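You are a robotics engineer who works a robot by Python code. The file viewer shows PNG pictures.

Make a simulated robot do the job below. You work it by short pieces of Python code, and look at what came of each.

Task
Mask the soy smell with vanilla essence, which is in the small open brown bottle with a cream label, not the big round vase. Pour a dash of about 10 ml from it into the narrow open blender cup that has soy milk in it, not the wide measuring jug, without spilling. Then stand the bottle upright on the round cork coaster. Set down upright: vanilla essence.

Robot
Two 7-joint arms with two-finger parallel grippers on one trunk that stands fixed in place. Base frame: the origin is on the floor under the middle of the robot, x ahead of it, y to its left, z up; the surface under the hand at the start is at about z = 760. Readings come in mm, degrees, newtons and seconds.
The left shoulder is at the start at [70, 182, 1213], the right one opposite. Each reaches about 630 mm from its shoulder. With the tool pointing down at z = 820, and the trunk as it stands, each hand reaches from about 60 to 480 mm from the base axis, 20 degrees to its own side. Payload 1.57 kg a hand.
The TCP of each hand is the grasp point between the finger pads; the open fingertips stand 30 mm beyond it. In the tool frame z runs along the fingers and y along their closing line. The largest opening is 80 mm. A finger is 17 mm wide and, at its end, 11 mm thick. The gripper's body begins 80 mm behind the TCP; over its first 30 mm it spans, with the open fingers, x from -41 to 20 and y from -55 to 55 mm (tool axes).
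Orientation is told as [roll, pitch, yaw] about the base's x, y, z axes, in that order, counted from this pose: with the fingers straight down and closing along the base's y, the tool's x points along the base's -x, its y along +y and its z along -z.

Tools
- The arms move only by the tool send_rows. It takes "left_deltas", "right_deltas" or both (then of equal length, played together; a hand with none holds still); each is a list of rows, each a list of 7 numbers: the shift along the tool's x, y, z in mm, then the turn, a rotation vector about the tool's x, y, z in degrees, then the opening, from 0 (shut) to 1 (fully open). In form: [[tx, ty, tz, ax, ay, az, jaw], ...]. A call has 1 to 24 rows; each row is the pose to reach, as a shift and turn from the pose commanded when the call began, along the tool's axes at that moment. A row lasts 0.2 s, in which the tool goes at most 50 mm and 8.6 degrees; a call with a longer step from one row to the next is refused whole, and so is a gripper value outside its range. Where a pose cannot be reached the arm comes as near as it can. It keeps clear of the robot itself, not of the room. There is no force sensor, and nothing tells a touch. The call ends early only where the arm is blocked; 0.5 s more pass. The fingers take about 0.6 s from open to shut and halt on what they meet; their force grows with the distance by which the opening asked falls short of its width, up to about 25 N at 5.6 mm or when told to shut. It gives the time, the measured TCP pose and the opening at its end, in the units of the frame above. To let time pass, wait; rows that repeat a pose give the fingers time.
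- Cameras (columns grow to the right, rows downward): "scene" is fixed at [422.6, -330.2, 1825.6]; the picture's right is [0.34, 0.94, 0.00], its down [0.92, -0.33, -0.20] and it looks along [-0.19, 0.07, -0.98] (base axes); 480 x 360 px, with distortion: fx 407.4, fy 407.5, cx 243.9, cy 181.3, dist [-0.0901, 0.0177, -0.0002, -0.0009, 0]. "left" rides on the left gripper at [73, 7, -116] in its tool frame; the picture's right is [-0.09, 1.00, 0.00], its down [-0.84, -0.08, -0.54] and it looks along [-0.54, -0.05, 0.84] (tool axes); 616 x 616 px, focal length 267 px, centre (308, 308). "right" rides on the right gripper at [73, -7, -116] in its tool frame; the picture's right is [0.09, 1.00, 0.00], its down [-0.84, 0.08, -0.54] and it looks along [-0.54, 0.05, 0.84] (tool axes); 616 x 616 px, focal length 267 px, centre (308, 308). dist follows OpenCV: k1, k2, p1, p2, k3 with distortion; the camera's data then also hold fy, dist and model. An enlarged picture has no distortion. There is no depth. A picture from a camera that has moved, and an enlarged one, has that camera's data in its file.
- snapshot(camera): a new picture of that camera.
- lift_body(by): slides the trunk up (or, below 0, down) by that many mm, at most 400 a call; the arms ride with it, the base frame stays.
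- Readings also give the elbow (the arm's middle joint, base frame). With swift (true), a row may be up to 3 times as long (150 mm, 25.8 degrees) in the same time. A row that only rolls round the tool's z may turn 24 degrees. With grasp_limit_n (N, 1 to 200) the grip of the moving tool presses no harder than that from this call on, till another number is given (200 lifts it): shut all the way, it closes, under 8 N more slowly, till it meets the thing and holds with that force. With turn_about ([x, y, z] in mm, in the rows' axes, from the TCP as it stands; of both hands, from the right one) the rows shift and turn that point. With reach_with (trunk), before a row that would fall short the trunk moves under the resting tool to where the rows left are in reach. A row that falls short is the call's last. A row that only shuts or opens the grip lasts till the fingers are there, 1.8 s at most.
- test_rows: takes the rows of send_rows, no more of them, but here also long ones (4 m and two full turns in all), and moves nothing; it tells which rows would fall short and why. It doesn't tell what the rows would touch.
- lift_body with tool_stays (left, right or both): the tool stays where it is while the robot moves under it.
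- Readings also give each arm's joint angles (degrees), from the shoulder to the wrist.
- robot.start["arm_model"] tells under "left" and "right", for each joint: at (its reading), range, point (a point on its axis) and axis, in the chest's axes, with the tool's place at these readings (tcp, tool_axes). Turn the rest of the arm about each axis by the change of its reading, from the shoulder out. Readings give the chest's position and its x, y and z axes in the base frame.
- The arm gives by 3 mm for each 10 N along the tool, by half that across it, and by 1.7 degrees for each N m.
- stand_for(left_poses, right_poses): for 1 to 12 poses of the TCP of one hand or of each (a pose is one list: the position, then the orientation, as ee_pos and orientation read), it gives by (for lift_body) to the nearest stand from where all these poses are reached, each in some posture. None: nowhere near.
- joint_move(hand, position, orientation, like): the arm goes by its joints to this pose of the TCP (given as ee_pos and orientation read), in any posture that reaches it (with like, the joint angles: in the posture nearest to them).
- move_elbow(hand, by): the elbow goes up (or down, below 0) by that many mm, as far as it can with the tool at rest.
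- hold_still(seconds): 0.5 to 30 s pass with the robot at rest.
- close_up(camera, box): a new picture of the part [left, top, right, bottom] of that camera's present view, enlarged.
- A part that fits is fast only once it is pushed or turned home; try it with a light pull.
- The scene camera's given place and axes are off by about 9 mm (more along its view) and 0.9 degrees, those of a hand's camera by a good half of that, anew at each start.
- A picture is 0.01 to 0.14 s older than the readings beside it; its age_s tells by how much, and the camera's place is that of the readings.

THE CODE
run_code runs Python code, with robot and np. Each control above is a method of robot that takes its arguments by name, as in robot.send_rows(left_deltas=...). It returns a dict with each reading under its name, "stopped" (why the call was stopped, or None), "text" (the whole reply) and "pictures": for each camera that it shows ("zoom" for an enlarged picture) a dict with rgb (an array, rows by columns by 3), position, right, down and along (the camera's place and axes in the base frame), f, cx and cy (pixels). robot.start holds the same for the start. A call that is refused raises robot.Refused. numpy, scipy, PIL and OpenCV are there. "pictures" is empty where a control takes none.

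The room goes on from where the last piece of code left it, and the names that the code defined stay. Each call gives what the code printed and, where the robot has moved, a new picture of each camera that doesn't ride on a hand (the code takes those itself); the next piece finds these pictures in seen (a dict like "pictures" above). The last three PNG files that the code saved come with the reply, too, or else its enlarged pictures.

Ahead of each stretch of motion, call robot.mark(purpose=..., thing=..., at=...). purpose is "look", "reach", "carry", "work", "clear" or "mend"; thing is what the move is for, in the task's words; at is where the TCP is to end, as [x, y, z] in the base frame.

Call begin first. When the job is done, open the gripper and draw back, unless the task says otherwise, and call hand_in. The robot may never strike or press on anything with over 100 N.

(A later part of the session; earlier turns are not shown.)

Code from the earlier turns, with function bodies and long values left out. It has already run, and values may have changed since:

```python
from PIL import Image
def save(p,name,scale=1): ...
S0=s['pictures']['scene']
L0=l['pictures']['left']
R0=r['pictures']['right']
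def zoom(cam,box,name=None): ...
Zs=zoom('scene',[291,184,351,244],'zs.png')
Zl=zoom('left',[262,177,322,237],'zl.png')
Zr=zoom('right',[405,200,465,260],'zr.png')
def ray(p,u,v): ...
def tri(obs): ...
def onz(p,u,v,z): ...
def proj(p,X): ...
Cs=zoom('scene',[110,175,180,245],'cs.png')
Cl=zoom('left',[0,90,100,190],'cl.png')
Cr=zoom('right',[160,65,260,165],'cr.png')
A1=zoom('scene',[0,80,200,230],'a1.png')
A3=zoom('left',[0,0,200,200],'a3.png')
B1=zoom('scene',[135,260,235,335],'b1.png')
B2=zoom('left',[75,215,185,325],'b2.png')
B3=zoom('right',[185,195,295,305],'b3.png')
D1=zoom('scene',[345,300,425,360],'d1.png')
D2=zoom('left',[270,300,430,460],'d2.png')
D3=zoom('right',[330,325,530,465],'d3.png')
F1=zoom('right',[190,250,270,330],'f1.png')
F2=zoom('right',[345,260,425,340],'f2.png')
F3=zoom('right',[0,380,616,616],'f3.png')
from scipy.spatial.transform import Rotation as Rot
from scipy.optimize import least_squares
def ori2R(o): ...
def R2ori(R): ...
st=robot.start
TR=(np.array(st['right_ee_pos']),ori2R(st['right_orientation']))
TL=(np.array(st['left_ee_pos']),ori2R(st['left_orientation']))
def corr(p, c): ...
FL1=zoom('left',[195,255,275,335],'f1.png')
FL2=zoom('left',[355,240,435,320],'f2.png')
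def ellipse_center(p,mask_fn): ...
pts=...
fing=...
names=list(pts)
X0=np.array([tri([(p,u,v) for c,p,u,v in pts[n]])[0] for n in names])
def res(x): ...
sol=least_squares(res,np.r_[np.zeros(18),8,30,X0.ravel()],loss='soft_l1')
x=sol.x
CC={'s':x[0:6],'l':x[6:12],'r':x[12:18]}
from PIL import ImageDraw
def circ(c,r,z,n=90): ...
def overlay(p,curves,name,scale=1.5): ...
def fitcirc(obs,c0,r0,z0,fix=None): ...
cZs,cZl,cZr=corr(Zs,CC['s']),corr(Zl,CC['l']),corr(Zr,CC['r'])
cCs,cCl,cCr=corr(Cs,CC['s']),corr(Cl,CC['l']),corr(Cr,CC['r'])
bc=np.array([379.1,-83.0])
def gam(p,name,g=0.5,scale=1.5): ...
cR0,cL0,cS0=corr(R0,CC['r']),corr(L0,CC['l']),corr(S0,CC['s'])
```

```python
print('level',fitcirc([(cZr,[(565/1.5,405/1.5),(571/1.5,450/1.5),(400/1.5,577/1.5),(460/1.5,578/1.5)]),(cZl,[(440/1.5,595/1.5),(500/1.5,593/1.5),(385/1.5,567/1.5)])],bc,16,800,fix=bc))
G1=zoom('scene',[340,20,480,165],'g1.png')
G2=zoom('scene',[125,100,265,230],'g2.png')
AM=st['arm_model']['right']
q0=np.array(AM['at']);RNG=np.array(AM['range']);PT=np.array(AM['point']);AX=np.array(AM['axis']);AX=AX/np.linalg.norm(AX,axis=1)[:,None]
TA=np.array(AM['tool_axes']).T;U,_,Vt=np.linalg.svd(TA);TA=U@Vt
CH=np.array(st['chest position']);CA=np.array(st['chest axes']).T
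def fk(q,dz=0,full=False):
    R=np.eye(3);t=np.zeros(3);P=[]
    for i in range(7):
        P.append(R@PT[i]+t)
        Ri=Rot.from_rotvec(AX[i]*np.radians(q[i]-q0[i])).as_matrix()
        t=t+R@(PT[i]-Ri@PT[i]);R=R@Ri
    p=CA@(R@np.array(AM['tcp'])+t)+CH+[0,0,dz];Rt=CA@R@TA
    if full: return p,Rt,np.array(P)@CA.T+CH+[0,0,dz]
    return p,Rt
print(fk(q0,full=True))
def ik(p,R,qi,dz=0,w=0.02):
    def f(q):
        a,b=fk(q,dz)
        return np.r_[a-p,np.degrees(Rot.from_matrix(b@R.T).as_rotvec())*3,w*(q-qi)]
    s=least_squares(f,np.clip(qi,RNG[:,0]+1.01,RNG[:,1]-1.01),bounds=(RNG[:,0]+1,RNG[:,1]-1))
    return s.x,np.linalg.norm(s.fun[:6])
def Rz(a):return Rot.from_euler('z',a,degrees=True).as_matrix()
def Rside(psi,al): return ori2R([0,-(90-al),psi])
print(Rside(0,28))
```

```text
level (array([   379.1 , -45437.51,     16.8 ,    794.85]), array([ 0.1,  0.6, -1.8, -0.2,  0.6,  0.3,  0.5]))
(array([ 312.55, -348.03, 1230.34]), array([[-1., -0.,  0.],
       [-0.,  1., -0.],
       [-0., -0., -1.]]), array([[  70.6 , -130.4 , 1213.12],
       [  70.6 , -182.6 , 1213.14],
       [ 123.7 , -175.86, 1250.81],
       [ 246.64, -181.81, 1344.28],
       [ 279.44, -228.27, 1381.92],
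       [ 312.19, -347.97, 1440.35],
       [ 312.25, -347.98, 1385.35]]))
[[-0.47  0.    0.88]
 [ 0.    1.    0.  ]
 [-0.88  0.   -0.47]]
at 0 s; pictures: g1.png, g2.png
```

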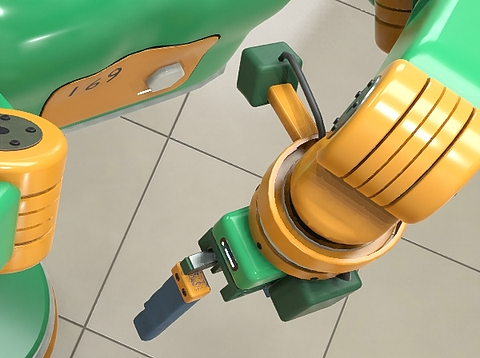

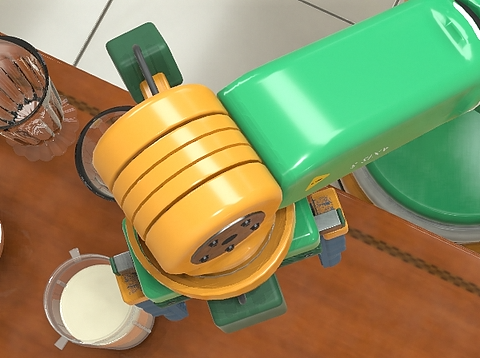

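```python
cG1,cG2=corr(G1,CC['s']),corr(G2,CC['s'])
for nm,p,T,u,v,z in [('cam corner',cG2,TR,105,42,1370),('cam corner',cG2,TR,152,20,1370),('cam',cG2,TR,183,82,1350),('blk',cG2,TR,225,333,1345),('blk',cG2,TR,285,310,1345),('flange',cG2,TR,220,300,1370),('flange',cG2,TR,128,215,1370)]:
    print(nm,T[1].T@(onz(p,u,v,z)-T[0]))
HB=91.0;ZB=762.0
def box(x0,x1,y0,y1,z0,z1,n=4):
    return np.array([[x,y,z] for x in np.linspace(x0,x1,n) for y in np.linspace(y0,y1,n) for z in np.linspace(z0,z1,n)])
def cylp(r,z0,z1,n=5):
    return np.array([[r*np.cos(t),r*np.sin(t),z] for t in np.linspace(0,2*np.pi,16,endpoint=False) for z in np.linspace(z0,z1,n)])
GP=np.vstack([box(-9,9,17,29,10,30),box(-9,9,-29,-17,10,30),box(-9,9,17,35,-30,10),box(-9,9,-35,-17,-30,10),box(-12,12,17,43,-80,-30),box(-12,12,-43,-17,-80,-30),box(-41,20,-55,55,-110,-80,6),box(-62,-30,-18,18,-135,-85),cylp(46,-160,-110),cylp(48,-250,-160),box(58,100,-22,8,-145,-104)])
BP=np.vstack([cylp(17.7,0,61,8),cylp(12,74,75,1),cylp(9,76,91,3)])
cup=np.array([232.,-496.9]);ZR=894.
OBS={'cup':(cup,40,ZR),'tabs':(cup,52,886),'glass1':((119,-432),46,895),'glass2':((38,-508),46,900),'lid1':((302,-616),50,915),'blender':((650,-302),65,880)}
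def clear(P):
    out={}
    for k,(c,r,zt) in OBS.items():
        dr=np.linalg.norm(P[:,:2]-np.array(c),axis=1)-r;dz=P[:,2]-zt
        d=np.where((dr>0)&(dz>0),np.hypot(dr,dz),np.maximum(dr,dz));out[k]=round(float(d.min()))
    out['table']=round(float(P[:,2].min()-761))
    return out
def pourpose(psi,beta,th,al,hg,lip):
    # bottle frame: origin at the base centre, z up; tool at azimuth psi; mouth goes toward azimuth psi+beta
    a=np.radians(psi+beta);d=np.array([np.cos(a),np.sin(a),0]);Rb=Rot.from_rotvec(np.cross([0,0,1],d)*np.radians(th)).as_matrix()
    lipb=d*9+[0,0,HB];base=lip-Rb@lipb
    return base+Rb@[0,0,hg],Rb@Rside(psi,al),base,Rb
import time
t0=time.time()
al=28;hg=45
for dz in (-80,):
  qg=q0.copy()
  for s in np.linspace(0,1,8)[1:]:
    qg,e=ik(TR[0]+(np.array([379,-83,807])-TR[0])*s,Rside(10*s,90-(90-al)*s),qg,dz)
  print('grasp',qg,e)
  for psi in (-30,-60,-90,-120):
    qp=qg
    for s in np.linspace(0,1,6)[1:]:
        qp,e=ik(np.array([379,-83,900])+(np.array([250,-480,900])-np.array([379,-83,900]))*s,Rside(10+(psi-10)*s,al),qp,dz)
    for beta in (90,60,-60,-90):
        q=qp;es=[]
        a=np.radians(psi+beta);lip=np.r_[cup-8*np.array([np.cos(a),np.sin(a)]),ZR+26]
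        for th in (45,65,90):
            p,R,b,Rb=pourpose(psi,beta,th,al,hg,lip+[0,0,(90-th)*.5]);q,e=ik(p,R,q,dz);es.append(round(e))
        print(psi,beta,np.round(q),es,clear(p+GP@R.T))
print(time.time()-t0)
```

```text
cam corner [  89.47  -21.61 -140.18]
cam corner [  92.4     0.55 -140.14]
cam [  68.47    3.8  -120.17]
blk [ -44.36  -14.02 -115.4 ]
blk [ -43.58   13.69 -115.35]
flange [ -34.08   -9.75 -140.38]
flange [  12.94  -34.88 -140.34]
grasp [ 76.05 -22.   146.   106.01 163.    96.94  32.73] 77.57585827100334
-30 90 [124.  82. 146. 111. 154. 105. -97.] [0, 0, 0] {'cup': -4, 'tabs': 0, 'glass1': -15, 'glass2': 21, 'lid1': 40, 'blender': 395, 'table': 113}
-30 60 [ 57. -17.  98. 128. 156.  38.  40.] [0, 0, 0] {'cup': 8, 'tabs': 6, 'glass1': 22, 'glass2': 83, 'lid1': 69, 'blender': 359, 'table': 128}
-30 -60 [ 98.  65. 124.  67.  92. 114. 128.] [0, 0, 0] {'cup': 8, 'tabs': 6, 'glass1': 22, 'glass2': 48, 'lid1': 93, 'blender': 340, 'table': 128}
-30 -90 [109.  82. 146.  89. 100. 104.  96.] [0, 0, 0] {'cup': -4, 'tabs': 0, 'glass1': -15, 'glass2': -5, 'lid1': 106, 'blender': 323, 'table': 113}
-60 90 [ 156.  103.  146.  109.  163.  114. -129.] [44, 32, 18] {'cup': -4, 'tabs': 0, 'glass1': -3, 'glass2': 53, 'lid1': 74, 'blender': 353, 'table': 113}
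-60 60 [ 98.  -5. 130. 109. 150. -20.  30.] [0, 0, 0] {'cup': 8, 'tabs': 6, 'glass1': 22, 'glass2': 72, 'lid1': 104, 'blender': 284, 'table': 128}
-60 -60 [167.  63.  96. 104.  87.  71. 119.] [0, 0, 0] {'cup': 8, 'tabs': 6, 'glass1': 17, 'glass2': 57, 'lid1': 103, 'blender': 321, 'table': 128}
-60 -90 [169.  86. 109. 112. 124.  94.  71.] [0, 0, 0] {'cup': -4, 'tabs': 0, 'glass1': -10, 'glass2': 64, 'lid1': 73, 'blender': 319, 'table': 113}
-90 90 [ 77.  -9. 132.  95. 140. -44.  70.] [0, 0, 0] {'cup': -4, 'tabs': 0, 'glass1': 25, 'glass2': 72, 'lid1': 107, 'blender': 252, 'table': 113}
-90 60 [104.  17. 146.  75. 154. -69.  30.] [0, 0, 0] {'cup': 8, 'tabs': 6, 'glass1': 8, 'glass2': 78, 'lid1': 92, 'blender': 221, 'table': 128}
-90 -60 [ 98.  29. 126. 126. 154. 102. 144.] [0, 0, 0] {'cup': 8, 'tabs': 6, 'glass1': 18, 'glass2': 86, 'lid1': 68, 'blender': 320, 'table': 128}
-90 -90 [ 96.  -0. 112. 129. 163.  65. 171.] [33, 66, 103] {'cup': -4, 'tabs': 0, 'glass1': 18, 'glass2': 117, 'lid1': 39, 'blender': 266, 'table': 113}
-120 90 [ 78.  14. 146.  51. 151. -90.  48.] [0, 0, 0] {'cup': -4, 'tabs': 0, 'glass1': 14, 'glass2': 75, 'lid1': 89, 'blender': 178, 'table': 113}
-120 60 [103.  26. 146.  56. 163. -90.  33.] [0, 14, 40] {'cup': 8, 'tabs': 6, 'glass1': 21, 'glass2': 97, 'lid1': 62, 'blender': 214, 'table': 128}
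-120 -60 [105.   8. 121. 128. 163.  64. 171.] [0, 4, 31] {'cup': 8, 'tabs': 6, 'glass1': 46, 'glass2': 124, 'lid1': 37, 'blender': 284, 'table': 128}
-120 -90 [103.  -4. 119. 107. 163.   7. 171.] [8, 56, 114] {'cup': -4, 'tabs': 0, 'glass1': 57, 'glass2': 150, 'lid1': 14, 'blender': 215, 'table': 113}
1.7161107063293457
at 0 s; pictures: none, as the robot has not moved
```

```python
rng=np.random.default_rng(0)
def margin(q): return float(np.min(np.minimum(q-RNG[:,0],RNG[:,1]-q)))
def allik(p,R,dz,n=25):
    out=[]
    for i in range(n):
        qi=rng.uniform(RNG[:,0]*.8+RNG[:,1]*.2,RNG[:,0]*.2+RNG[:,1]*.8)
        q,e=ik(p,R,qi,dz,w=0.002)
        if e<1: out.append(q)
    return out
FLIP=np.diag([-1.,-1,1])
for flip in (0,1):
  for psi in (-20,15,50):
    R=Rside(psi,28)@(FLIP if flip else np.eye(3))
    so=allik(np.array([379,-83,807.]),R,0,30)
    so.sort(key=lambda q:np.abs(q-q0).max())
    print('flip',flip,'psi',psi)
    for q in so[:3]+sorted(so,key=lambda q:-margin(q))[:3]: print('  ',np.round(q),round(margin(q)),np.round(fk(q,0,True)[2][3]))
```

```text
flip 0 psi -20
   [-11. -19. -18.  68. -99. -41.  97.] 4 [  52. -104. 1009.]
   [-10. -16. -23.  68. -94. -44.  96.] 7 [  55. -113. 1005.]
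   [-10. -16. -23.  68. -93. -45.  96.] 7 [  56. -114. 1005.]
   [ 26.   7. -94.  68. -32. -86. 119.] 29 [ 165. -186. 1015.]
   [ 15.   6. -76.  68. -47. -78. 110.] 29 [ 134. -183. 1003.]
   [ 13.   5. -73.  68. -49. -77. 108.] 28 [ 128. -181. 1001.]
flip 0 psi 15
   [-11.  14. -32.  86. -57. -17.  71.] 37 [  47. -226.  999.]
   [-13.  12. -29.  86. -54. -15.  65.] 35 [  42. -218.  998.]
   [-16.   4. -18.  86. -29.  -8.  29.] 27 [  30. -191.  998.]
   [ 22.  32. -89.  86. -52. -50. 111.] 55 [ 146. -280. 1031.]
   [ 14.  32. -77.  86. -55. -44. 105.] 55 [ 124. -278. 1023.]
   [  8.  30. -68.  86. -57. -39. 100.] 53 [ 107. -273. 1017.]
flip 0 psi 50
   [ 60. -14. 146.  73. 152.  85.  15.] 1 [ 248. -143. 1090.]
   [ 11.  36. -52.  73. -37.  16.  65.] 59 [ 119. -297. 1032.]
   [ 13.  38. -57.  73. -27.  15.  57.] 61 [ 124. -301. 1036.]
   [ 24.  41. -77.  73.  25.  15.  17.] 64 [ 149. -310. 1052.]
   [ 21.  40. -71.  73.   9.  14.  30.] 63 [ 141. -308. 1047.]
   [ 20.  40. -70.  73.   8.  14.  31.] 63 [ 140. -308. 1047.]
flip 1 psi -20
   [-10. -16. -24.  68.  87.  45.  96.] 7 [  56. -115. 1005.]
   [-12. -22. -14.  68.  76.  38.  98.] 1 [  50.  -96. 1013.]
   [-12. -22. -14.  68.  76.  38.  98.] 1 [  50.  -96. 1013.]
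   [ 23.   7. -89.  68. -36. -84. -64.] 30 [ 157. -186. 1011.]
   [ 21.   7. -86.  68. -38. -83. -65.] 30 [ 152. -186. 1009.]
   [ 19.   6. -82.  68. -42. -81. -68.] 29 [ 144. -185. 1006.]
flip 1 psi 15
   [  0.  26. -55.  86. 120.  32.  92.] 44 [  85. -262. 1009.]
   [-18.  -4.  -9.  86.  27.  -8. 144.] 19 [  23. -165. 1000.]
   [-19. -14.   2.  86.  55. -15. 105.] 9 [  23. -132. 1005.]
   [ 21.  32. -87.  86. -52. -49. -70.] 55 [ 142. -280. 1030.]
   [ 16.  32. -80.  86. -54. -46. -74.] 55 [ 129. -279. 1025.]
   [ 12.  31. -73.  86. -56. -42. -77.] 54 [ 118. -277. 1020.]
flip 1 psi 50
   [  2.  28. -33.  73. 111. -25.  84.] 51 [  98. -276. 1016.]
   [  0.  25. -26.  73. 103. -30.  87.] 48 [  91. -265. 1011.]
   [ -2.  21. -18.  73.  95. -35.  88.] 44 [  85. -253. 1006.]
   [  10.   36.  -51.   73.  -39.   17. -113.] 59 [ 118. -297. 1032.]
   [   9.   35.  -48.   73.  -45.   18. -109.] 58 [ 114. -294. 1029.]
   [   8.   34.  -46.   73.  -50.   19. -106.] 57 [ 111. -291. 1027.]
at 0 s; pictures: none, as the robot has not moved
```

```python
def Rside(psi,al,flip=1): return ori2R([0,-(90-al),psi])@(FLIP if flip else np.eye(3))
MID=RNG.mean(1);HALF=(RNG[:,1]-RNG[:,0])/2
def ikc(p,R,qi,dz=0):
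    def f(q):
        a,b=fk(q,dz)
        return np.r_[a-p,np.degrees(Rot.from_matrix(b@R.T).as_rotvec())*3,0.02*(q-qi),0.8*((q-MID)/HALF)**3]
    s=least_squares(f,np.clip(qi,RNG[:,0]+1.01,RNG[:,1]-1.01),bounds=(RNG[:,0]+1,RNG[:,1]-1))
    return s.x,np.linalg.norm(s.fun[:6])
GP=np.vstack([box(-9,9,17,29,10,30),box(-9,9,-29,-17,10,30),box(-9,9,17,33,-30,10),box(-9,9,-33,-17,-30,10),box(-12,12,17,43,-80,-30),box(-12,12,-43,-17,-80,-30),box(-20,20,-55,55,-110,-80,6),box(-48,-20,-18,18,-125,-80),cylp(42,-160,-110),cylp(48,-250,-160),box(58,96,-22,8,-145,-104)])
al=20;hg=42;dz=0
for qinit in ([0,26,-55,86,120,32,92],[16,32,-80,86,-54,-46,-74]):
  qg,e=ikc(np.array([379,-83,ZB+hg]),Rside(15,al),np.array(qinit,float),dz)
  print('grasp',np.round(qg),round(e,1))
  for psi in (-30,-50,-70,-90):
    qp=qg
    for s in np.linspace(0,1,8)[1:]:
        qp,e=ikc(np.array([379,-83,900])+(np.array([250,-480,930])-np.array([379,-83,900]))*s,Rside(15+(psi-15)*s,al),qp,dz)
    for beta in (90,70,-70,-90):
        q=qp;es=[];cl=[]
        a=np.radians(psi+beta);lip=np.r_[cup-8*np.array([np.cos(a),np.sin(a)]),ZR+26]
        for th in (30,50,70,90):
            p,R,b,Rb=pourpose(psi,beta,th,al,hg,lip+[0,0,(90-th)*.5]);q,e=ikc(p,R,q,dz);es.append(round(e))
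        print(psi,beta,np.round(q),round(margin(q)),es,clear(np.vstack([p+GP@R.T,b+BP@Rb.T])))
  for psi in (-20,-40,-60):
    for dz2 in (0,-60):
      q,e=ikc(np.array([473.5,-435,766+hg]),Rside(psi,al),qp,dz2);print('place',psi,dz2,np.round(q),round(e))
```

```text
grasp [  3.  25. -62.  75.  95.  38. 121.] 0.0
-30 90 [-18.  73. -67.  81. 134.  92.  82.] 23 [0, 0, 0, 0] {'cup': 3, 'tabs': 0, 'glass1': -14, 'glass2': 14, 'lid1': 39, 'blender': 388, 'table': 113}
-30 70 [-61.  83. -10. 111. 163.  87.  57.] 1 [0, 0, 0, 0] {'cup': 10, 'tabs': 8, 'glass1': 7, 'glass2': 58, 'lid1': 60, 'blender': 359, 'table': 130}
-30 -70 [ 124.  137. -143.   71.  161.  -56.  159.] 3 [4, 0, 0, 0] {'cup': 10, 'tabs': 8, 'glass1': 7, 'glass2': 37, 'lid1': 90, 'blender': 335, 'table': 130}
-30 -90 [-28.  11.  56.  73. 136. -57. 154.] 18 [22, 0, 0, 0] {'cup': 3, 'tabs': 0, 'glass1': -14, 'glass2': 13, 'lid1': 86, 'blender': 311, 'table': 113}
-50 90 [-21.  68. -50.  91. 146. 100.  64.] 15 [0, 0, 0, 0] {'cup': 3, 'tabs': 0, 'glass1': -21, 'glass2': 40, 'lid1': 61, 'blender': 355, 'table': 113}
-50 70 [  75.  103. -146.  122.  163.   87.   61.] 1 [0, 17, 38, 58] {'cup': 10, 'tabs': 8, 'glass1': 9, 'glass2': 54, 'lid1': 82, 'blender': 323, 'table': 130}
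-50 -70 [-55.  28.  40.  94. 152. -25. 169.] 3 [15, 0, 0, 0] {'cup': 10, 'tabs': 8, 'glass1': 6, 'glass2': 56, 'lid1': 86, 'blender': 311, 'table': 130}
-50 -90 [-20.  -4.  58.  88. 129. -34. 152.] 19 [0, 4, 0, 0] {'cup': 3, 'tabs': 0, 'glass1': -9, 'glass2': 35, 'lid1': 82, 'blender': 300, 'table': 113}
-70 90 [-26.  36.  -5.  90. 126.  94.  29.] 21 [0, 0, 0, 0] {'cup': 3, 'tabs': 0, 'glass1': -7, 'glass2': 54, 'lid1': 82, 'blender': 318, 'table': 113}
-70 70 [-14.  32.   5.  99. 144. 109.   4.] 6 [0, 0, 0, 0] {'cup': 10, 'tabs': 8, 'glass1': 13, 'glass2': 51, 'lid1': 86, 'blender': 289, 'table': 130}
-70 -70 [-49.  22.  34. 108. 163.   6. 156.] 1 [0, 0, 0, 0] {'cup': 10, 'tabs': 8, 'glass1': 14, 'glass2': 64, 'lid1': 82, 'blender': 300, 'table': 130}
-70 -90 [ -0. -17.  69.  92. 120. -22. 142.] 6 [0, 0, 2, 0] {'cup': 3, 'tabs': 0, 'glass1': 19, 'glass2': 71, 'lid1': 60, 'blender': 299, 'table': 113}
-90 90 [ -7.  15.  12.  78. 108.  95.  15.] 20 [0, 0, 0, 0] {'cup': 3, 'tabs': 0, 'glass1': 16, 'glass2': 51, 'lid1': 86, 'blender': 284, 'table': 113}
-90 70 [ 10.  12.  24.  79. 116. 106.  -5.] 9 [0, 0, 0, 0] {'cup': 10, 'tabs': 8, 'glass1': 16, 'glass2': 58, 'lid1': 90, 'blender': 240, 'table': 130}
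-90 -70 [-28.   5.  37. 111. 160.  26. 139.] 4 [0, 0, 0, 0] {'cup': 10, 'tabs': 8, 'glass1': 42, 'glass2': 84, 'lid1': 59, 'blender': 299, 'table': 130}
-90 -90 [  1. -14.  53.  96.  90.  17. 171.] 1 [0, 0, 0, 22] {'cup': 3, 'tabs': 0, 'glass1': 26, 'glass2': 103, 'lid1': 39, 'blender': 295, 'table': 113}
place -20 0 [ 29.  22.  31.  12. 140. -25.  32.] 14
place -20 -60 [  9.  28.   6.  54. 126.  -2.  82.] 0
place -40 0 [ 32.  21. -33.  13.  92.  28. 150.] 12
place -40 -60 [ 15.  25.  -9.  56. 125.  30.  95.] 0
place -60 0 [ 37.  14. -17.  12. 106.  39. 127.] 28
place -60 -60 [ 33.  15. -11.  31. 114.  48. 108.] 0
grasp [ 15.  28. -83.  75. -73. -49. -56.] 0.0
-30 90 [ -7.  74. -81.  81. -42. -94. -95.] 21 [0, 0, 0, 0] {'cup': 3, 'tabs': 0, 'glass1': -14, 'glass2': 14, 'lid1': 39, 'blender': 388, 'table': 113}
-30 70 [  -3.   88.  -73.  111.  -13.  -89. -117.] 26 [0, 0, 0, 0] {'cup': 10, 'tabs': 8, 'glass1': 7, 'glass2': 58, 'lid1': 60, 'blender': 359, 'table': 130}
-30 -70 [ -11.   88.  -85.   71. -104.  -81.  113.] 34 [0, 0, 0, 0] {'cup': 10, 'tabs': 8, 'glass1': 7, 'glass2': 37, 'lid1': 90, 'blender': 335, 'table': 130}
-30 -90 [-12.  73. -78.  73. -83. -91.  91.] 24 [0, 0, 0, 0] {'cup': 3, 'tabs': 0, 'glass1': -14, 'glass2': 13, 'lid1': 86, 'blender': 311, 'table': 113}
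-50 90 [  -3.   71.  -74.   91.  -25. -104. -109.] 11 [0, 0, 0, 0] {'cup': 3, 'tabs': 0, 'glass1': -21, 'glass2': 40, 'lid1': 61, 'blender': 355, 'table': 113}
-50 70 [   5.   80.  -65.  110.    6. -103. -125.] 12 [0, 0, 0, 0] {'cup': 10, 'tabs': 8, 'glass1': 9, 'glass2': 54, 'lid1': 82, 'blender': 323, 'table': 130}
-50 -70 [-12.  92. -80.  94. -80. -74.  95.] 41 [0, 0, 0, 0] {'cup': 10, 'tabs': 8, 'glass1': 6, 'glass2': 56, 'lid1': 86, 'blender': 311, 'table': 130}
-50 -90 [-14.  72. -66.  88. -66. -88.  72.] 27 [0, 0, 0, 0] {'cup': 3, 'tabs': 0, 'glass1': -9, 'glass2': 35, 'lid1': 82, 'blender': 300, 'table': 113}
-70 90 [  -0.   63.  -61.   90.  -14. -114. -122.] 1 [0, 0, 0, 0] {'cup': 3, 'tabs': 0, 'glass1': -7, 'glass2': 54, 'lid1': 82, 'blender': 318, 'table': 113}
-70 70 [  25.   71.  -73.   99.   25. -114. -125.] 1 [0, 0, 0, 0] {'cup': 10, 'tabs': 8, 'glass1': 13, 'glass2': 51, 'lid1': 86, 'blender': 289, 'table': 130}
-70 -70 [-22.  91. -60. 108. -54. -74.  78.] 36 [0, 0, 0, 0] {'cup': 10, 'tabs': 8, 'glass1': 14, 'glass2': 64, 'lid1': 82, 'blender': 300, 'table': 130}
-70 -90 [-22.  60. -37.  92. -57. -84.  50.] 31 [0, 0, 0, 0] {'cup': 3, 'tabs': 0, 'glass1': 19, 'glass2': 71, 'lid1': 60, 'blender': 299, 'table': 113}
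-90 90 [  -6.   36.  -17.   78.  -41. -114. -152.] 1 [0, 0, 0, 0] {'cup': 3, 'tabs': 0, 'glass1': 16, 'glass2': 51, 'lid1': 86, 'blender': 284, 'table': 113}
-90 70 [   8.   24.    8.   72.  -47. -114. -171.] 1 [0, 0, 0, 13] {'cup': 10, 'tabs': 8, 'glass1': 16, 'glass2': 58, 'lid1': 90, 'blender': 240, 'table': 130}
-90 -70 [-34.  15.  29. 111. -32. -32. -17.] 32 [0, 0, 0, 0] {'cup': 10, 'tabs': 8, 'glass1': 42, 'glass2': 84, 'lid1': 59, 'blender': 299, 'table': 130}
-90 -90 [-16.  29.  -3.  85. -69. -71.  23.] 44 [0, 0, 0, 0] {'cup': 3, 'tabs': 0, 'glass1': 26, 'glass2': 103, 'lid1': 39, 'blender': 295, 'table': 113}
place -20 0 [ 33.  31. -78.  13. -94. -29.  11.] 14
place -20 -60 [ 17.  47. -40.  54. -75. -20. -37.] 0
place -40 0 [ 34.  22. -51.  13. -71. -30. -29.] 12
place -40 -60 [ 19.  35. -32.  56. -45. -39. -72.] 0
place -60 0 [ 38.  16. -38.  12. -54. -41. -52.] 28
place -60 -60 [ 35.  20. -33.  31. -47. -53. -68.] 0
at 0 s; pictures: none, as the robot has not moved
```

```python
dz=-70
for psig in (0,15):
 for qinit in ([3,25,-62,75,95,38,121],[15,28,-83,75,-73,-49,-56]):
  Rg=Rside(psig,al);pg=np.array([379,-83,ZB+hg])
  for back,up in ((80,20),):
    pp=pg-Rg[:,2]*back+[0,0,up]
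    qp,e=ikc(pp,Rg,np.array(qinit,float),dz)
    print(psig,np.round(pp),np.round(qp),round(e,1))
    a=fk(q0,dz)[0]
    for s in np.linspace(0,1,9):
        p,R,P=fk(q0+(qp-q0)*s,dz,True);u=(pp-a)/np.linalg.norm(pp-a);dv=(p-a)-u*((p-a)@u)
        print('   ',np.round(p),round(np.linalg.norm(dv)),np.round(R[:,2],1),'wrist',np.round(P[5]),'elbow',np.round(P[3]))
```

```text
0 [304. -83. 851.] [-17.  27. -61. 122. 109.  66.  81.] 0.0
    [ 313. -348. 1160.] 0 [ 0. -0. -1.] wrist [ 312. -348. 1370.] elbow [ 247. -182. 1274.]
    [ 284. -411. 1134.] 71 [-0.2 -0.3 -1. ] wrist [ 319. -358. 1334.] elbow [ 276. -195. 1220.]
    [ 258. -457. 1144.] 109 [-0.4 -0.5 -0.8] wrist [ 331. -342. 1304.] elbow [ 288. -207. 1159.]
    [ 260. -474. 1179.] 99 [-0.4 -0.8 -0.4] wrist [ 353. -305. 1264.] elbow [ 282. -217. 1095.]
    [ 306. -454. 1207.] 51 [-0.3 -0.9  0. ] wrist [ 372. -254. 1200.] elbow [ 257. -226. 1036.]
    [ 379. -394. 1187.] 68 [ 0.1 -0.9  0.4] wrist [ 368. -198. 1112.] elbow [ 214. -235.  985.]
    [ 434. -302. 1102.] 123 [ 0.5 -0.7  0.4] wrist [ 320. -146. 1018.] elbow [ 156. -244.  951.]
    [ 418. -192.  970.] 110 [ 0.9 -0.4  0.1] wrist [ 227. -106.  946.] elbow [  89. -254.  936.]
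    [304. -83. 851.] 0 [ 0.9  0.  -0.3] wrist [106. -83. 923.] elbow [  21. -265.  946.]
0 [304. -83. 851.] [ -1.  32. -78. 122. -65. -81. -93.] 0.0
    [ 313. -348. 1160.] 0 [ 0. -0. -1.] wrist [ 312. -348. 1370.] elbow [ 247. -182. 1274.]
    [ 207. -466. 1200.] 125 [-0.5 -0.5 -0.7] wrist [ 308. -357. 1348.] elbow [ 273. -197. 1228.]
    [ 150. -463. 1347.] 171 [-0.8 -0.6  0.1] wrist [ 316. -335. 1332.] elbow [ 286. -210. 1175.]
    [ 229. -350. 1469.] 218 [-0.5 -0.3  0.8] wrist [ 341. -290. 1301.] elbow [ 285. -222. 1118.]
    [ 388. -207. 1448.] 303 [0.1 0.1 1. ] wrist [ 367. -231. 1241.] elbow [ 269. -232. 1063.]
    [ 508. -104. 1291.] 334 [0.7 0.3 0.7] wrist [ 369. -171. 1148.] elbow [ 237. -243. 1013.]
    [ 522.  -60. 1089.] 275 [0.9 0.3 0.2] wrist [ 326. -121. 1043.] elbow [ 190. -254.  973.]
    [438. -59. 931.] 151 [ 1.   0.2 -0.1] wrist [233. -91. 957.] elbow [ 132. -267.  950.]
    [304. -83. 851.] 0 [ 0.9  0.  -0.3] wrist [107. -83. 923.] elbow [  70. -281.  947.]
15 [ 306. -102.  851.] [-10.  49. -65. 128. 115.  55.  91.] 0.0
    [ 313. -348. 1160.] 0 [ 0. -0. -1.] wrist [ 312. -348. 1370.] elbow [ 247. -182. 1274.]
    [ 274. -426. 1135.] 86 [-0.1 -0.3 -1. ] wrist [ 304. -371. 1336.] elbow [ 274. -206. 1223.]
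    [ 231. -482. 1158.] 135 [-0.4 -0.6 -0.7] wrist [ 305. -364. 1314.] elbow [ 284. -227. 1166.]
    [ 221. -501. 1218.] 126 [-0.5 -0.8 -0.3] wrist [ 323. -331. 1287.] elbow [ 277. -247. 1107.]
    [ 271. -473. 1275.] 52 [-0.4 -0.9  0.2] wrist [ 348. -283. 1232.] elbow [ 253. -266. 1054.]
    [ 365. -401. 1271.] 58 [ 0.  -0.8  0.6] wrist [ 356. -232. 1146.] elbow [ 214. -284. 1011.]
    [ 445. -299. 1173.] 141 [ 0.6 -0.5  0.6] wrist [ 321. -189. 1043.] elbow [ 163. -301.  983.]
    [ 438. -191. 1006.] 131 [ 1.  -0.1  0.2] wrist [ 235. -162.  958.] elbow [ 106. -318.  974.]
    [ 306. -102.  851.] 0 [ 0.9  0.2 -0.3] wrist [ 116. -154.  923.] elbow [  53. -335.  987.]
15 [ 306. -102.  851.] [  7.  52. -84. 128. -63. -66. -83.] 0.0
    [ 313. -348. 1160.] 0 [ 0. -0. -1.] wrist [ 312. -348. 1370.] elbow [ 247. -182. 1274.]
    [ 191. -466. 1196.] 141 [-0.5 -0.5 -0.7] wrist [ 294. -368. 1351.] elbow [ 270. -207. 1231.]
    [ 108. -457. 1338.] 209 [-0.9 -0.5 -0. ] wrist [ 290. -352. 1343.] elbow [ 282. -229. 1182.]
    [ 165. -339. 1470.] 250 [-0.7 -0.1  0.7] wrist [ 312. -309. 1322.] elbow [ 280. -249. 1131.]
    [ 322. -195. 1468.] 312 [-0.1  0.3  1. ] wrist [ 344. -253. 1268.] elbow [ 264. -267. 1082.]
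    [ 461.  -95. 1324.] 335 [0.5 0.5 0.7] wrist [ 358. -199. 1173.] elbow [ 234. -286. 1038.]
    [ 499.  -59. 1119.] 276 [0.8 0.5 0.3] wrist [ 326. -162. 1059.] elbow [ 192. -304. 1006.]
    [433. -68. 946.] 152 [ 0.9  0.4 -0.1] wrist [ 239. -147.  964.] elbow [ 142. -323.  990.]
    [ 306. -102.  851.] 0 [ 0.9  0.2 -0.3] wrist [ 116. -154.  923.] elbow [  90. -342.  994.]
at 0 s; pictures: none, as the robot has not moved
```

```python
GP=np.vstack([box(-9,9,17,29,10,30),box(-9,9,-29,-17,10,30),box(-9,9,17,31,-30,10),box(-9,9,-31,-17,-30,10),box(-12,12,17,40,-80,-30),box(-12,12,-40,-17,-80,-30),box(-20,20,-45,45,-110,-80,6),box(-48,-20,-18,18,-125,-80),cylp(42,-160,-110),cylp(50,-250,-160),box(58,96,-22,8,-145,-104)])
def lipz(th): return ZR+np.interp(th,[0,30,50,65,78,90],[106,92,66,44,30,26])
for dz in (0,-70):
  qg,e=ikc(np.array([379,-83,ZB+hg]),Rside(10,al),np.array([3,25,-62,75,95,38,121.]),dz)
  print('dz',dz,'grasp',np.round(qg),round(e,1))
  for psi in (-75,-90,-105):
    for beta in (70,90,105):
        a=np.radians(psi+beta);lip=np.r_[cup-8*np.array([np.cos(a),np.sin(a)]),0]
        p0=pourpose(psi,beta,0,al,hg,lip+[0,0,lipz(0)])[0]
        q=qg
        for s in np.linspace(0,1,8)[1:]:
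            q,e=ikc(np.array([379,-83,900])+(p0-np.array([379,-83,900]))*s,Rside(10+(psi-10)*s,al),q,dz)
        qs=q;es=[];cl={};mg=99
        for th in (0,15,30,50,65,78,90):
            p,R,b,Rb=pourpose(psi,beta,th,al,hg,lip+[0,0,lipz(th)]);q,e=ikc(p,R,q,dz);es.append(round(e));mg=min(mg,margin(q))
            for k,v in clear(np.vstack([p+GP@R.T,b+BP@Rb.T])).items(): cl[k]=min(cl.get(k,999),v)
        print(psi,beta,np.round(qs),np.round(q),round(mg),max(es),{k:cl[k] for k in ('cup','tabs','glass1','lid1')},np.round(fk(q,dz,True)[2][3]))
```

```text
dz 0 grasp [  1.  21. -60.  74.  97.  41. 117.] 0.0
-75 70 [-44.  39.  14. 122. 147.  81.  99.] [ -5.  15.  20.  95. 124.  99.  -9.] 11 0 {'cup': 2, 'tabs': 2, 'glass1': 5, 'lid1': 68} [  72. -245. 1003.]
-75 90 [-45.  40.  15. 120. 148.  80.  99.] [-21.  20.  10.  88. 112.  85.  19.] 18 0 {'cup': -3, 'tabs': 0, 'glass1': -1, 'lid1': 63} [  17. -261. 1015.]
-75 105 [-44.  41.  15. 120. 149.  80.  99.] [-23.  24.   4.  69.  95.  81.  50.] 17 0 {'cup': -10, 'tabs': -8, 'glass1': -24, 'lid1': 57} [  15. -274. 1022.]
-90 70 [-22.  22.  16. 115. 136.  88.  82.] [ 13.   6.  32.  79. 107.  99.  -7.] 16 0 {'cup': 2, 'tabs': 2, 'glass1': -2, 'lid1': 67} [ 139. -219. 1008.]
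-90 90 [-23.  23.  16. 114. 138.  88.  83.] [ -6.  10.  19.  78. 101.  89.  14.] 25 0 {'cup': -3, 'tabs': 0, 'glass1': 7, 'lid1': 63} [  71. -226.  998.]
-90 105 [-23.  24.  17. 113. 138.  88.  83.] [-11.  15.  13.  64.  90.  85.  40.] 28 0 {'cup': -10, 'tabs': -8, 'glass1': -16, 'lid1': 59} [  51. -244. 1003.]
-105 70 [ -4.  12.  19. 103. 123.  93.  78.] [ 32.   8.  46.  55.  93. 102.   4.] 13 0 {'cup': 2, 'tabs': 2, 'glass1': -2, 'lid1': 68} [ 198. -227. 1040.]
-105 90 [ -5.  13.  20. 102. 124.  93.  78.] [12.  5. 31. 61. 89. 94. 16.] 21 0 {'cup': -3, 'tabs': 0, 'glass1': 0, 'lid1': 65} [ 136. -215. 1006.]
-105 105 [ -5.  14.  20. 102. 125.  93.  78.] [ 4.  9. 23. 51. 82. 91. 37.] 24 0 {'cup': -10, 'tabs': -8, 'glass1': -3, 'lid1': 62} [ 107. -227. 1001.]
dz -70 grasp [  1.  31. -61. 103. 120.  49.  92.] 0.0
-75 70 [-46.  36.  30. 137. 157.  87.  80.] [ -1.  12.  27. 111. 117. 101. -30.] 5 0 {'cup': 2, 'tabs': 2, 'glass1': 5, 'lid1': 68} [  87. -236.  931.]
-75 90 [-46.  36.  32. 136. 158.  86.  81.] [-26.  18.  19. 111. 114.  84.  -0.] 8 0 {'cup': -3, 'tabs': 0, 'glass1': -1, 'lid1': 63} [  -1. -256.  949.]
-75 105 [-46.  37.  32. 135. 159.  85.  80.] [-34.  22.  17.  97.  97.  74.  31.] 7 0 {'cup': -10, 'tabs': -8, 'glass1': -24, 'lid1': 57} [ -25. -270.  966.]
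-90 70 [-17.  20.  25. 130. 138.  95.  61.] [ 18.   3.  37.  96.  97.  98. -27.] 12 0 {'cup': 2, 'tabs': 2, 'glass1': -2, 'lid1': 67} [ 157. -206.  942.]
-90 90 [-18.  21.  26. 129. 140.  95.  62.] [ -8.   7.  24. 101. 100.  88.  -7.] 15 0 {'cup': -3, 'tabs': 0, 'glass1': 7, 'lid1': 63} [  61. -219.  927.]
-90 105 [-18.  22.  26. 128. 141.  94.  63.] [-20.  13.  21.  94.  92.  80.  20.] 16 0 {'cup': -10, 'tabs': -8, 'glass1': -16, 'lid1': 59} [  17. -238.  938.]
-105 70 [  3.  10.  25. 117. 119.  97.  57.] [ 37.   2.  50.  76.  81. 100. -16.] 15 0 {'cup': 2, 'tabs': 2, 'glass1': -2, 'lid1': 68} [ 212. -207.  977.]
-105 90 [  2.  11.  26. 117. 121.  97.  57.] [10.  1. 33. 86. 85. 91. -6.] 21 0 {'cup': -3, 'tabs': 0, 'glass1': 0, 'lid1': 65} [ 128. -199.  932.]
-105 105 [  2.  12.  26. 116. 122.  96.  58.] [-4.  5. 27. 84. 82. 85. 14.] 23 0 {'cup': -10, 'tabs': -8, 'glass1': -3, 'lid1': 62} [  74. -212.  926.]
at 0 s; pictures: none, as the robot has not moved
```

```python
def intool(p,T,u,v,x):
    o,d=ray(p,u,v);o=T[1].T@(o-T[0]);d=T[1].T@d
    return o+d*(x-o[0])/d[0]
cF3=corr(F3,CC['r'])
for u,v in [(377,281),(392,283),(407,310),(421,316),(440,345),(470,392),(495,435),(455,436)]: print(intool(cF3,TR,u,v,8.5))
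for u,v in [(500,436),(525,477),(463,436)]: print('or',intool(cF3,TR,u,v,12))
for u,v in [(123,445),(490,462),(52,567),(551,578),(25,610),(585,612)]: print('body',intool(cF3,TR,u,v,20))
Gr=zoom('right',[195,0,315,90],'g1.png')
Gl=zoom('left',[0,0,100,100],'g2.png')
Gs=zoom('scene',[120,125,170,185],'g3.png')
```

```text
[ 8.5  39.88 26.18]
[ 8.5  48.38 25.18]
[ 8.5  48.14 -2.83]
[ 8.5  53.47 -7.23]
[  8.5   53.81 -27.82]
[  8.5   53.92 -51.37]
[  8.5   53.25 -66.5 ]
[  8.5   41.06 -67.44]
or [ 12.    51.37 -69.02]
or [ 12.    51.06 -79.26]
or [ 12.    40.81 -69.58]
body [ 20.   -38.02 -80.48]
body [ 20.    37.9  -80.45]
body [ 20.   -37.83 -98.31]
body [ 20.    37.26 -98.23]
body [  20.    -38.02 -102.42]
body [  20.     39.66 -101.77]
at 0 s; pictures: g1.png, g2.png, g3.png
```

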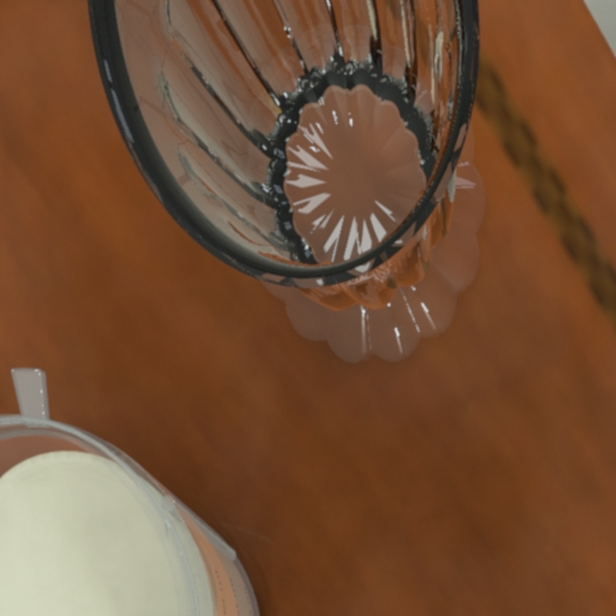

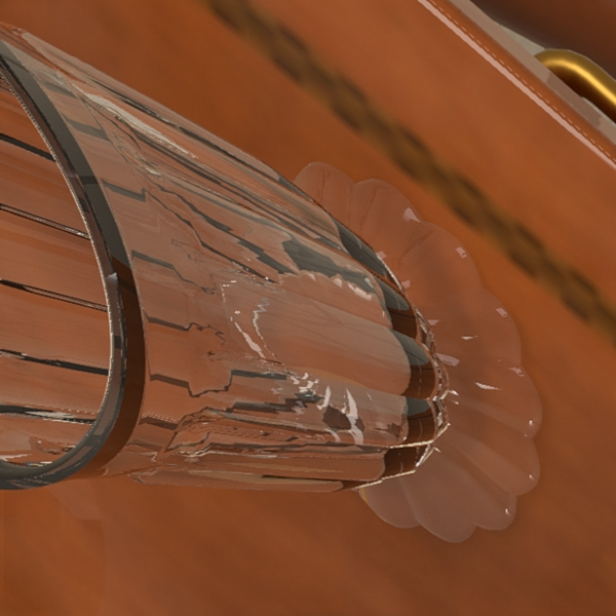

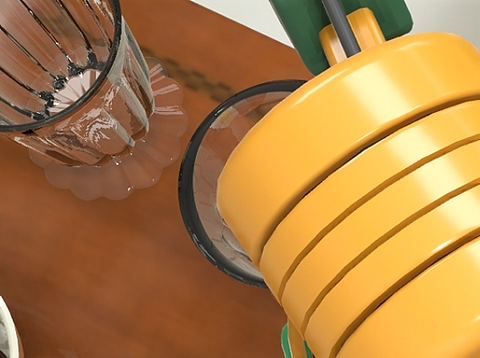

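```python
print(fitcirc([(corr(Gr,CC['r']),[(89,10),(105,100),(160,205),(240,272),(310,284),(400,248),(460,150),(479,30)]),(corr(Gl,CC['l']),[(0,40),(60,115),(105,230),(125,350),(100,450),(30,488)]),(corr(Gs,CC['s']),[(178,190),(200,125),(260,85),(200,253),(250,286)])],[120,-440],40,900))
h=17.7
GP=np.vstack([box(-9,9,h,h+11,-3,30),box(-9,9,-h-11,-h,-3,30),box(-9,9,h,h+15,-80,-3,6),box(-9,9,-h-15,-h,-80,-3,6),box(-20,20,-40,40,-110,-80,6),box(-48,-20,-18,18,-125,-80),cylp(42,-160,-110),cylp(50,-250,-160),box(58,96,-22,8,-145,-104)])
def pourpose(psi,beta,th,al,hg,lip,off=0):
    a=np.radians(psi+beta);d=np.array([np.cos(a),np.sin(a),0]);Rb=Rot.from_rotvec(np.cross([0,0,1],d)*np.radians(th)).as_matrix()
    base=lip-Rb@(d*9+[0,0,HB]);R=Rb@Rside(psi,al)
    return base+Rb@[0,0,hg]-R[:,2]*off,R,base,Rb
hg=36;off=5
for psi in (-70,-80,-90):
  for beta in (65,75,85):
    a=np.radians(psi+beta);lip=np.r_[cup-10*np.array([np.cos(a),np.sin(a)]),0];out=[]
    for th in (0,15,30,45,60,70,78,84,90):
        for H in range(10,160,2):
            p,R,b,Rb=pourpose(psi,beta,th,al,hg,lip+[0,0,ZR+H],off)
            c=clear(np.vstack([p+GP@R.T,b+BP@Rb.T]))
            if min(c['cup'],c['tabs'])>=10 and c['glass1']>=14: break
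        out.append((H,min(c,key=c.get)[0]))
    print(psi,beta,out)
```

```text
(array([ 119.57, -432.46,   43.52,  891.35]), array([-0.2,  0.5,  0.4,  0.3, -0.4,  0.1, -0. ,  0.3,  0.6,  1.6, -0.8, -1.4, -0.3,  0.3, -0.4, -0.4, -0.6,  0.1,  0.2]))
-70 65 [(102, 'c'), (100, 'c'), (90, 'c'), (78, 'c'), (62, 'c'), (52, 'c'), (40, 't'), (32, 't'), (26, 't')]
-70 75 [(102, 'c'), (100, 'c'), (90, 'c'), (76, 'c'), (56, 'c'), (44, 't'), (34, 't'), (28, 't'), (24, 't')]
-70 85 [(102, 'c'), (100, 'c'), (88, 'c'), (72, 'c'), (56, 'c'), (52, 'g'), (48, 'g'), (44, 'g'), (40, 'g')]
-80 65 [(102, 'c'), (100, 'c'), (88, 'c'), (78, 'c'), (68, 'g'), (54, 'g'), (42, 't'), (34, 't'), (32, 'g')]
-80 75 [(102, 'c'), (100, 'c'), (90, 'c'), (76, 'c'), (62, 'g'), (52, 'g'), (40, 'c'), (32, 'c'), (26, 't')]
-80 85 [(102, 'c'), (100, 'c'), (90, 'c'), (72, 'c'), (56, 'c'), (46, 'c'), (36, 'c'), (38, 'g'), (36, 'g')]
-90 65 [(102, 'c'), (100, 'c'), (90, 'c'), (78, 'c'), (68, 'g'), (54, 'g'), (50, 'g'), (46, 'g'), (40, 'g')]
-90 75 [(102, 'c'), (100, 'c'), (88, 'c'), (76, 'c'), (68, 'g'), (54, 'g'), (42, 'g'), (34, 'c'), (30, 'g')]
-90 85 [(102, 'c'), (100, 'c'), (90, 'c'), (72, 'c'), (62, 'g'), (52, 'g'), (40, 'c'), (32, 'c'), (26, 't')]
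at 0 s; pictures: none, as the robot has not moved
```

```python
psig=15
Rg=Rside(psig,al);pg=np.r_[bc,ZB+hg]-Rg[:,2]*off
for aA,pA in ((40,np.array([322,-98,925.])),(35,np.array([318,-99,915.]))):
    RA=Rside(psig,aA)
    qA,e=ikc(pA,RA,np.array([3,35,-62,95,105,50,110.]),0);print(np.round(qA),e,R2ori(RA))
    for s in np.linspace(0,1,9):
        p,R,P=fk(q0+(qA-q0)*s,0,True)
        print('   ',np.round(p),np.round(R[:,2],1),'cam',np.round(p+R@[85,-7,-130]),'wrist',np.round(P[5]),'elbow',np.round(P[3]))
print(robot.stand_for(right_poses=[list(pA)+list(R2ori(RA)),list(pg)+list(R2ori(Rg))])['text'])
```

```text
[ 14.  50. -71. 140. 163.  73.  69.] 0.04126377356558413 [   0.   50. -165.]
    [ 313. -348. 1230.] [ 0. -0. -1.] cam [ 227. -355. 1360.] wrist [ 312. -348. 1440.] elbow [ 247. -182. 1344.]
    [ 290. -419. 1214.] [ 0.  -0.2 -1. ] cam [ 204. -380. 1338.] wrist [ 288. -372. 1419.] elbow [ 269. -206. 1304.]
    [ 262. -477. 1238.] [-0.1 -0.6 -0.8] cam [ 186. -388. 1341.] wrist [ 274. -360. 1412.] elbow [ 281. -227. 1258.]
    [ 258. -501. 1298.] [-0.1 -0.9 -0.5] cam [ 189. -377. 1361.] wrist [ 283. -320. 1400.] elbow [ 280. -247. 1211.]
    [ 304. -475. 1358.] [-0. -1. -0.] cam [ 223. -344. 1380.] wrist [ 307. -265. 1363.] elbow [ 268. -266. 1164.]
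    [ 393. -396. 1360.] [ 0.3 -0.9  0.3] cam [ 281. -288. 1367.] wrist [ 325. -209. 1293.] elbow [ 243. -283. 1122.]
    [ 471. -285. 1266.] [ 0.8 -0.6  0.3] cam [ 335. -219. 1301.] wrist [ 311. -166. 1200.] elbow [ 208. -301. 1089.]
    [ 462. -175. 1092.] [ 1.  -0.2 -0.1] cam [ 343. -152. 1189.] wrist [ 255. -143. 1112.] elbow [ 164. -318. 1068.]
    [322. -98. 925.] [ 0.7  0.2 -0.6] cam [ 277. -103. 1074.] wrist [ 167. -140. 1060.] elbow [ 116. -336. 1063.]
[  8.  51. -72. 136. 150.  67.  74.] 0.034979117327205274 [   0.   55. -165.]
    [ 313. -348. 1230.] [ 0. -0. -1.] cam [ 227. -355. 1360.] wrist [ 312. -348. 1440.] elbow [ 247. -182. 1344.]
    [ 285. -422. 1213.] [-0.  -0.2 -1. ] cam [ 205. -379. 1339.] wrist [ 292. -371. 1417.] elbow [ 270. -206. 1301.]
    [ 252. -480. 1237.] [-0.1 -0.6 -0.8] cam [ 188. -385. 1343.] wrist [ 283. -360. 1407.] elbow [ 282. -228. 1253.]
    [ 247. -503. 1299.] [-0.2 -0.9 -0.4] cam [ 194. -371. 1362.] wrist [ 295. -321. 1391.] elbow [ 280. -248. 1202.]
    [ 295. -475. 1358.] [-0.1 -1.   0. ] cam [ 230. -335. 1374.] wrist [ 322. -267. 1348.] elbow [ 265. -266. 1154.]
    [ 389. -397. 1358.] [ 0.2 -0.9  0.4] cam [ 287. -279. 1353.] wrist [ 338. -212. 1271.] elbow [ 236. -284. 1111.]
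    [ 469. -287. 1258.] [ 0.7 -0.6  0.4] cam [ 334. -213. 1280.] wrist [ 318. -170. 1173.] elbow [ 196. -302. 1078.]
    [ 459. -179. 1082.] [ 1.  -0.2 -0. ] cam [ 333. -152. 1168.] wrist [ 252. -147. 1083.] elbow [ 148. -320. 1060.]
    [318. -99. 915.] [ 0.8  0.2 -0.6] cam [ 260. -107. 1059.] wrist [ 152. -143. 1035.] elbow [  99. -338. 1060.]
by: 0.0
at 0 s; pictures: scene
```

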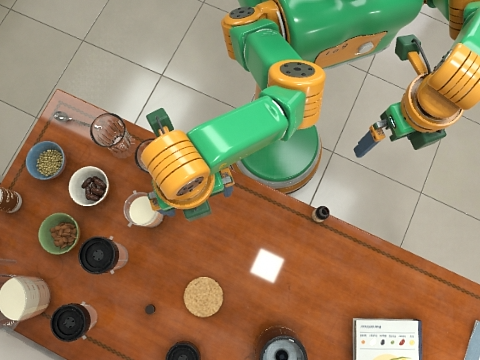

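```python
GO=np.vstack([box(-9,9,40,54,-80,30,6),box(-9,9,-54,-40,-80,30,6),box(-20,20,-55,55,-110,-80,6),box(-48,-20,-18,18,-125,-80),cylp(42,-160,-110),cylp(50,-250,-160),box(58,96,-22,8,-145,-104)])
LP=TL[0]+GO@TL[1].T
from scipy.spatial.distance import cdist
for psA,aA,pA in ((15,24,[305,-102,890.]),(15,20,[312,-100,885.]),(8,20,[312,-92,885.])):
  for qi in ([-10,40,-65,115,110,55,95.],[-25,30,-40,115,110,30,95.],[10,45,-85,115,120,70,95.]):
    pA=np.array(pA);RA=Rside(psA,aA)
    qA,e=ik(pA,RA,np.array(qi),0)
    cb=999;cl=999;dev=0;zmax=0
    for s in np.linspace(0,1,81):
        p,R,P=fk(q0+(qA-q0)*s,0,True);W=p+GO@R.T
        dr=np.linalg.norm(W[:,:2]-bc,axis=1)-18;dzz=W[:,2]-853
        cb=min(cb,np.where((dr>0)&(dzz>0),np.hypot(dr,dzz),np.maximum(dr,dzz)).min());cl=min(cl,cdist(W,LP).min())
        u=(pA-TR[0])/np.linalg.norm(pA-TR[0]);dv=(p-TR[0])-u*np.clip((p-TR[0])@u,0,1e3);dev=max(dev,np.linalg.norm(dv))
    print(psA,aA,np.round(qA),round(e,1),'bottle',round(cb),'left',round(cl),'dev',round(dev),'wrist',np.round(P[5]),'elbow',np.round(P[3]))
```

```text
15 24 [ -9.  47. -65. 122. 118.  53.  91.] 0.0 bottle 38 left 67 dev 182 wrist [ 120. -152.  975.] elbow [  53. -328. 1050.]
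15 24 [-27.  37. -43. 122. 118.  37.  80.] 0.0 bottle 36 left 106 dev 181 wrist [ 120. -152.  975.] elbow [   2. -303. 1043.]
15 24 [  9.  50. -87. 122. 121.  64.  99.] 0.0 bottle 41 left 27 dev 189 wrist [ 120. -152.  975.] elbow [  97. -336. 1058.]
15 20 [ -9.  44. -65. 115. 110.  51.  99.] 0.0 bottle 33 left 73 dev 179 wrist [ 121. -151.  957.] elbow [  53. -321. 1044.]
15 20 [-28.  33. -40. 115. 105.  32.  90.] 0.0 bottle 29 left 116 dev 177 wrist [ 121. -151.  957.] elbow [  -2. -291. 1036.]
15 20 [  9.  48. -87. 115. 114.  64. 105.] 0.0 bottle 36 left 31 dev 186 wrist [ 121. -151.  957.] elbow [  98. -329. 1052.]
8 20 [-11.  36. -65. 114. 110.  58.  94.] 0.0 bottle 32 left 62 dev 157 wrist [ 117. -119.  957.] elbow [  45. -296. 1027.]
8 20 [-28.  25. -42. 114. 103.  39.  87.] 0.0 bottle 28 left 103 dev 158 wrist [ 117. -119.  957.] elbow [ -10. -262. 1025.]
8 20 [  7.  40. -86. 114. 116.  72. 101.] 0.0 bottle 35 left 21 dev 174 wrist [ 117. -119.  957.] elbow [  94. -306. 1033.]
at 0 s; pictures: none, as the robot has not moved
```

```python
psig=12
Rg=Rside(psig,al);pg=np.r_[bc,ZB+hg]-Rg[:,2]*off
pA=np.array([308,-98,888.]);RA=Rside(psig,22)
qA,e=ik(pA,RA,np.array([-18,38,-54,117,112,45,92.]),0);print(qA,e)
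robot.mark(purpose='reach',thing='vanilla essence bottle',at=[float(v) for v in pg])
r=robot.joint_move(hand='right',position=[float(v) for v in pA],orientation=[float(v) for v in R2ori(RA)],like=[float(v) for v in qA])
print(r['text'])
s=robot.snapshot(camera='right');R1=s['pictures']['right'];save(R1,'right.png',1.5);rd1=s
print(s['text'])
```

```text
[-18.84  38.52 -53.95 118.13 112.41  47.38  88.75] 0.0016624816821845263
clock: 4.7
left_ee_pos: [327.7, -40.9, 1243.3]
left_orientation: [0.1, 0.1, 0.2]
left_finger_gap: 79.9
left_joint angles: [134.4, -16.0, -93.3, 33.7, 129.0, -115.4, 57.7]
left_elbow: [216.4, 101.5, 1353.6]
right_ee_pos: [307.4, -99.1, 888.4]
right_orientation: [-0.2, 68.0, -168.3]
right_finger_gap: 80.0
right_joint angles: [-21.4, 37.2, -51.0, 118.6, 112.1, 45.4, 87.1]
right_elbow: [15.8, -297.3, 1035.4]
trunk travel left (down, up): [-850.0, 90.0]
chest position: [0.8, -1.7, 1211.8]
chest axes: [[1.0, 0.0, -0.0014], [0.0, 1.0, 0.0012], [0.0014, -0.0012, 1.0]]
taken
at 5 s; pictures: scene, right.png
```

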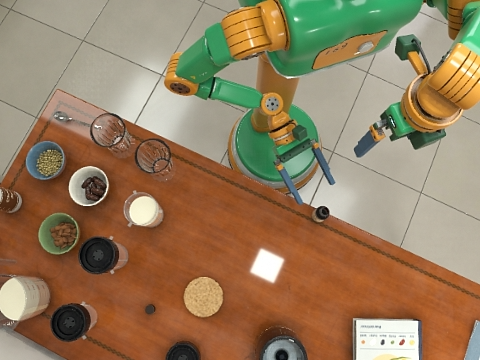

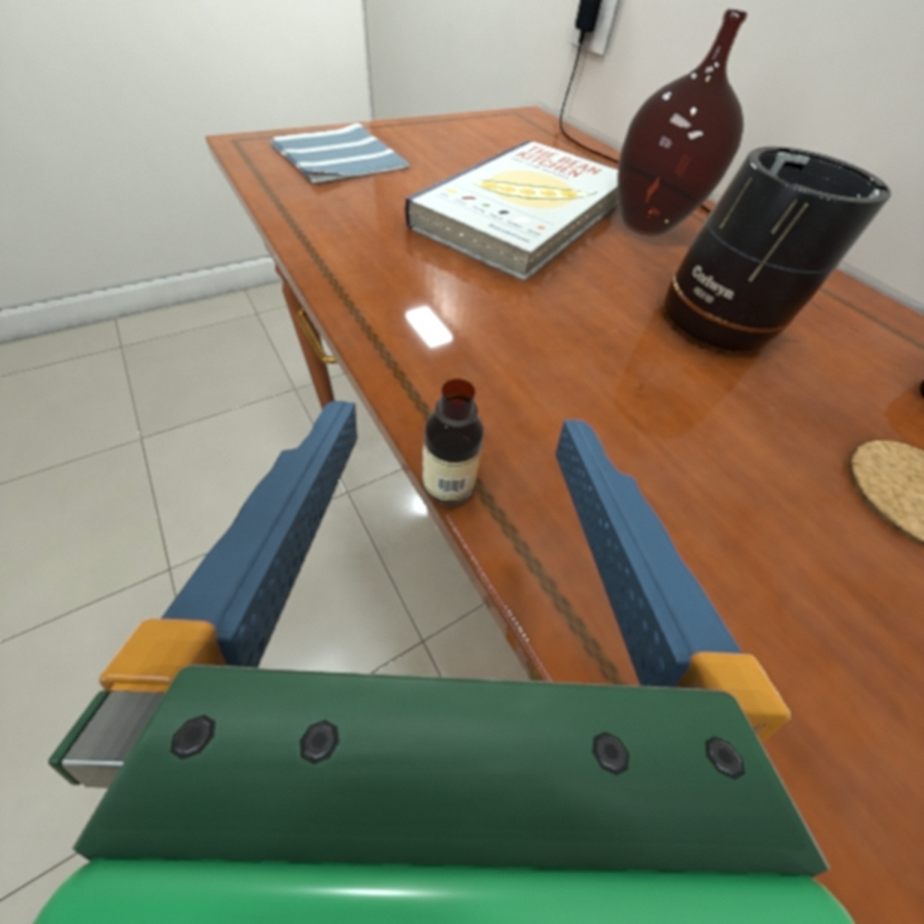

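```python
rd1=r
Z1=zoom('right',[252,245,352,345],'z1.png')
cZ1=corr(Z1,CC['r'])
overlay(cZ1,[circ(bc,17.7,z,50) for z in (762,812,822)]+[circ(bc,12,836,50),circ(bc,9,853,50)],'z1.png')
Z1b=zoom('right',[260,55,420,215],'z1b.png')
Z1c=zoom('right',[125,60,285,220],'z1c.png')
```

```text
at 5 s; pictures: z1.png, z1b.png, z1c.png
```

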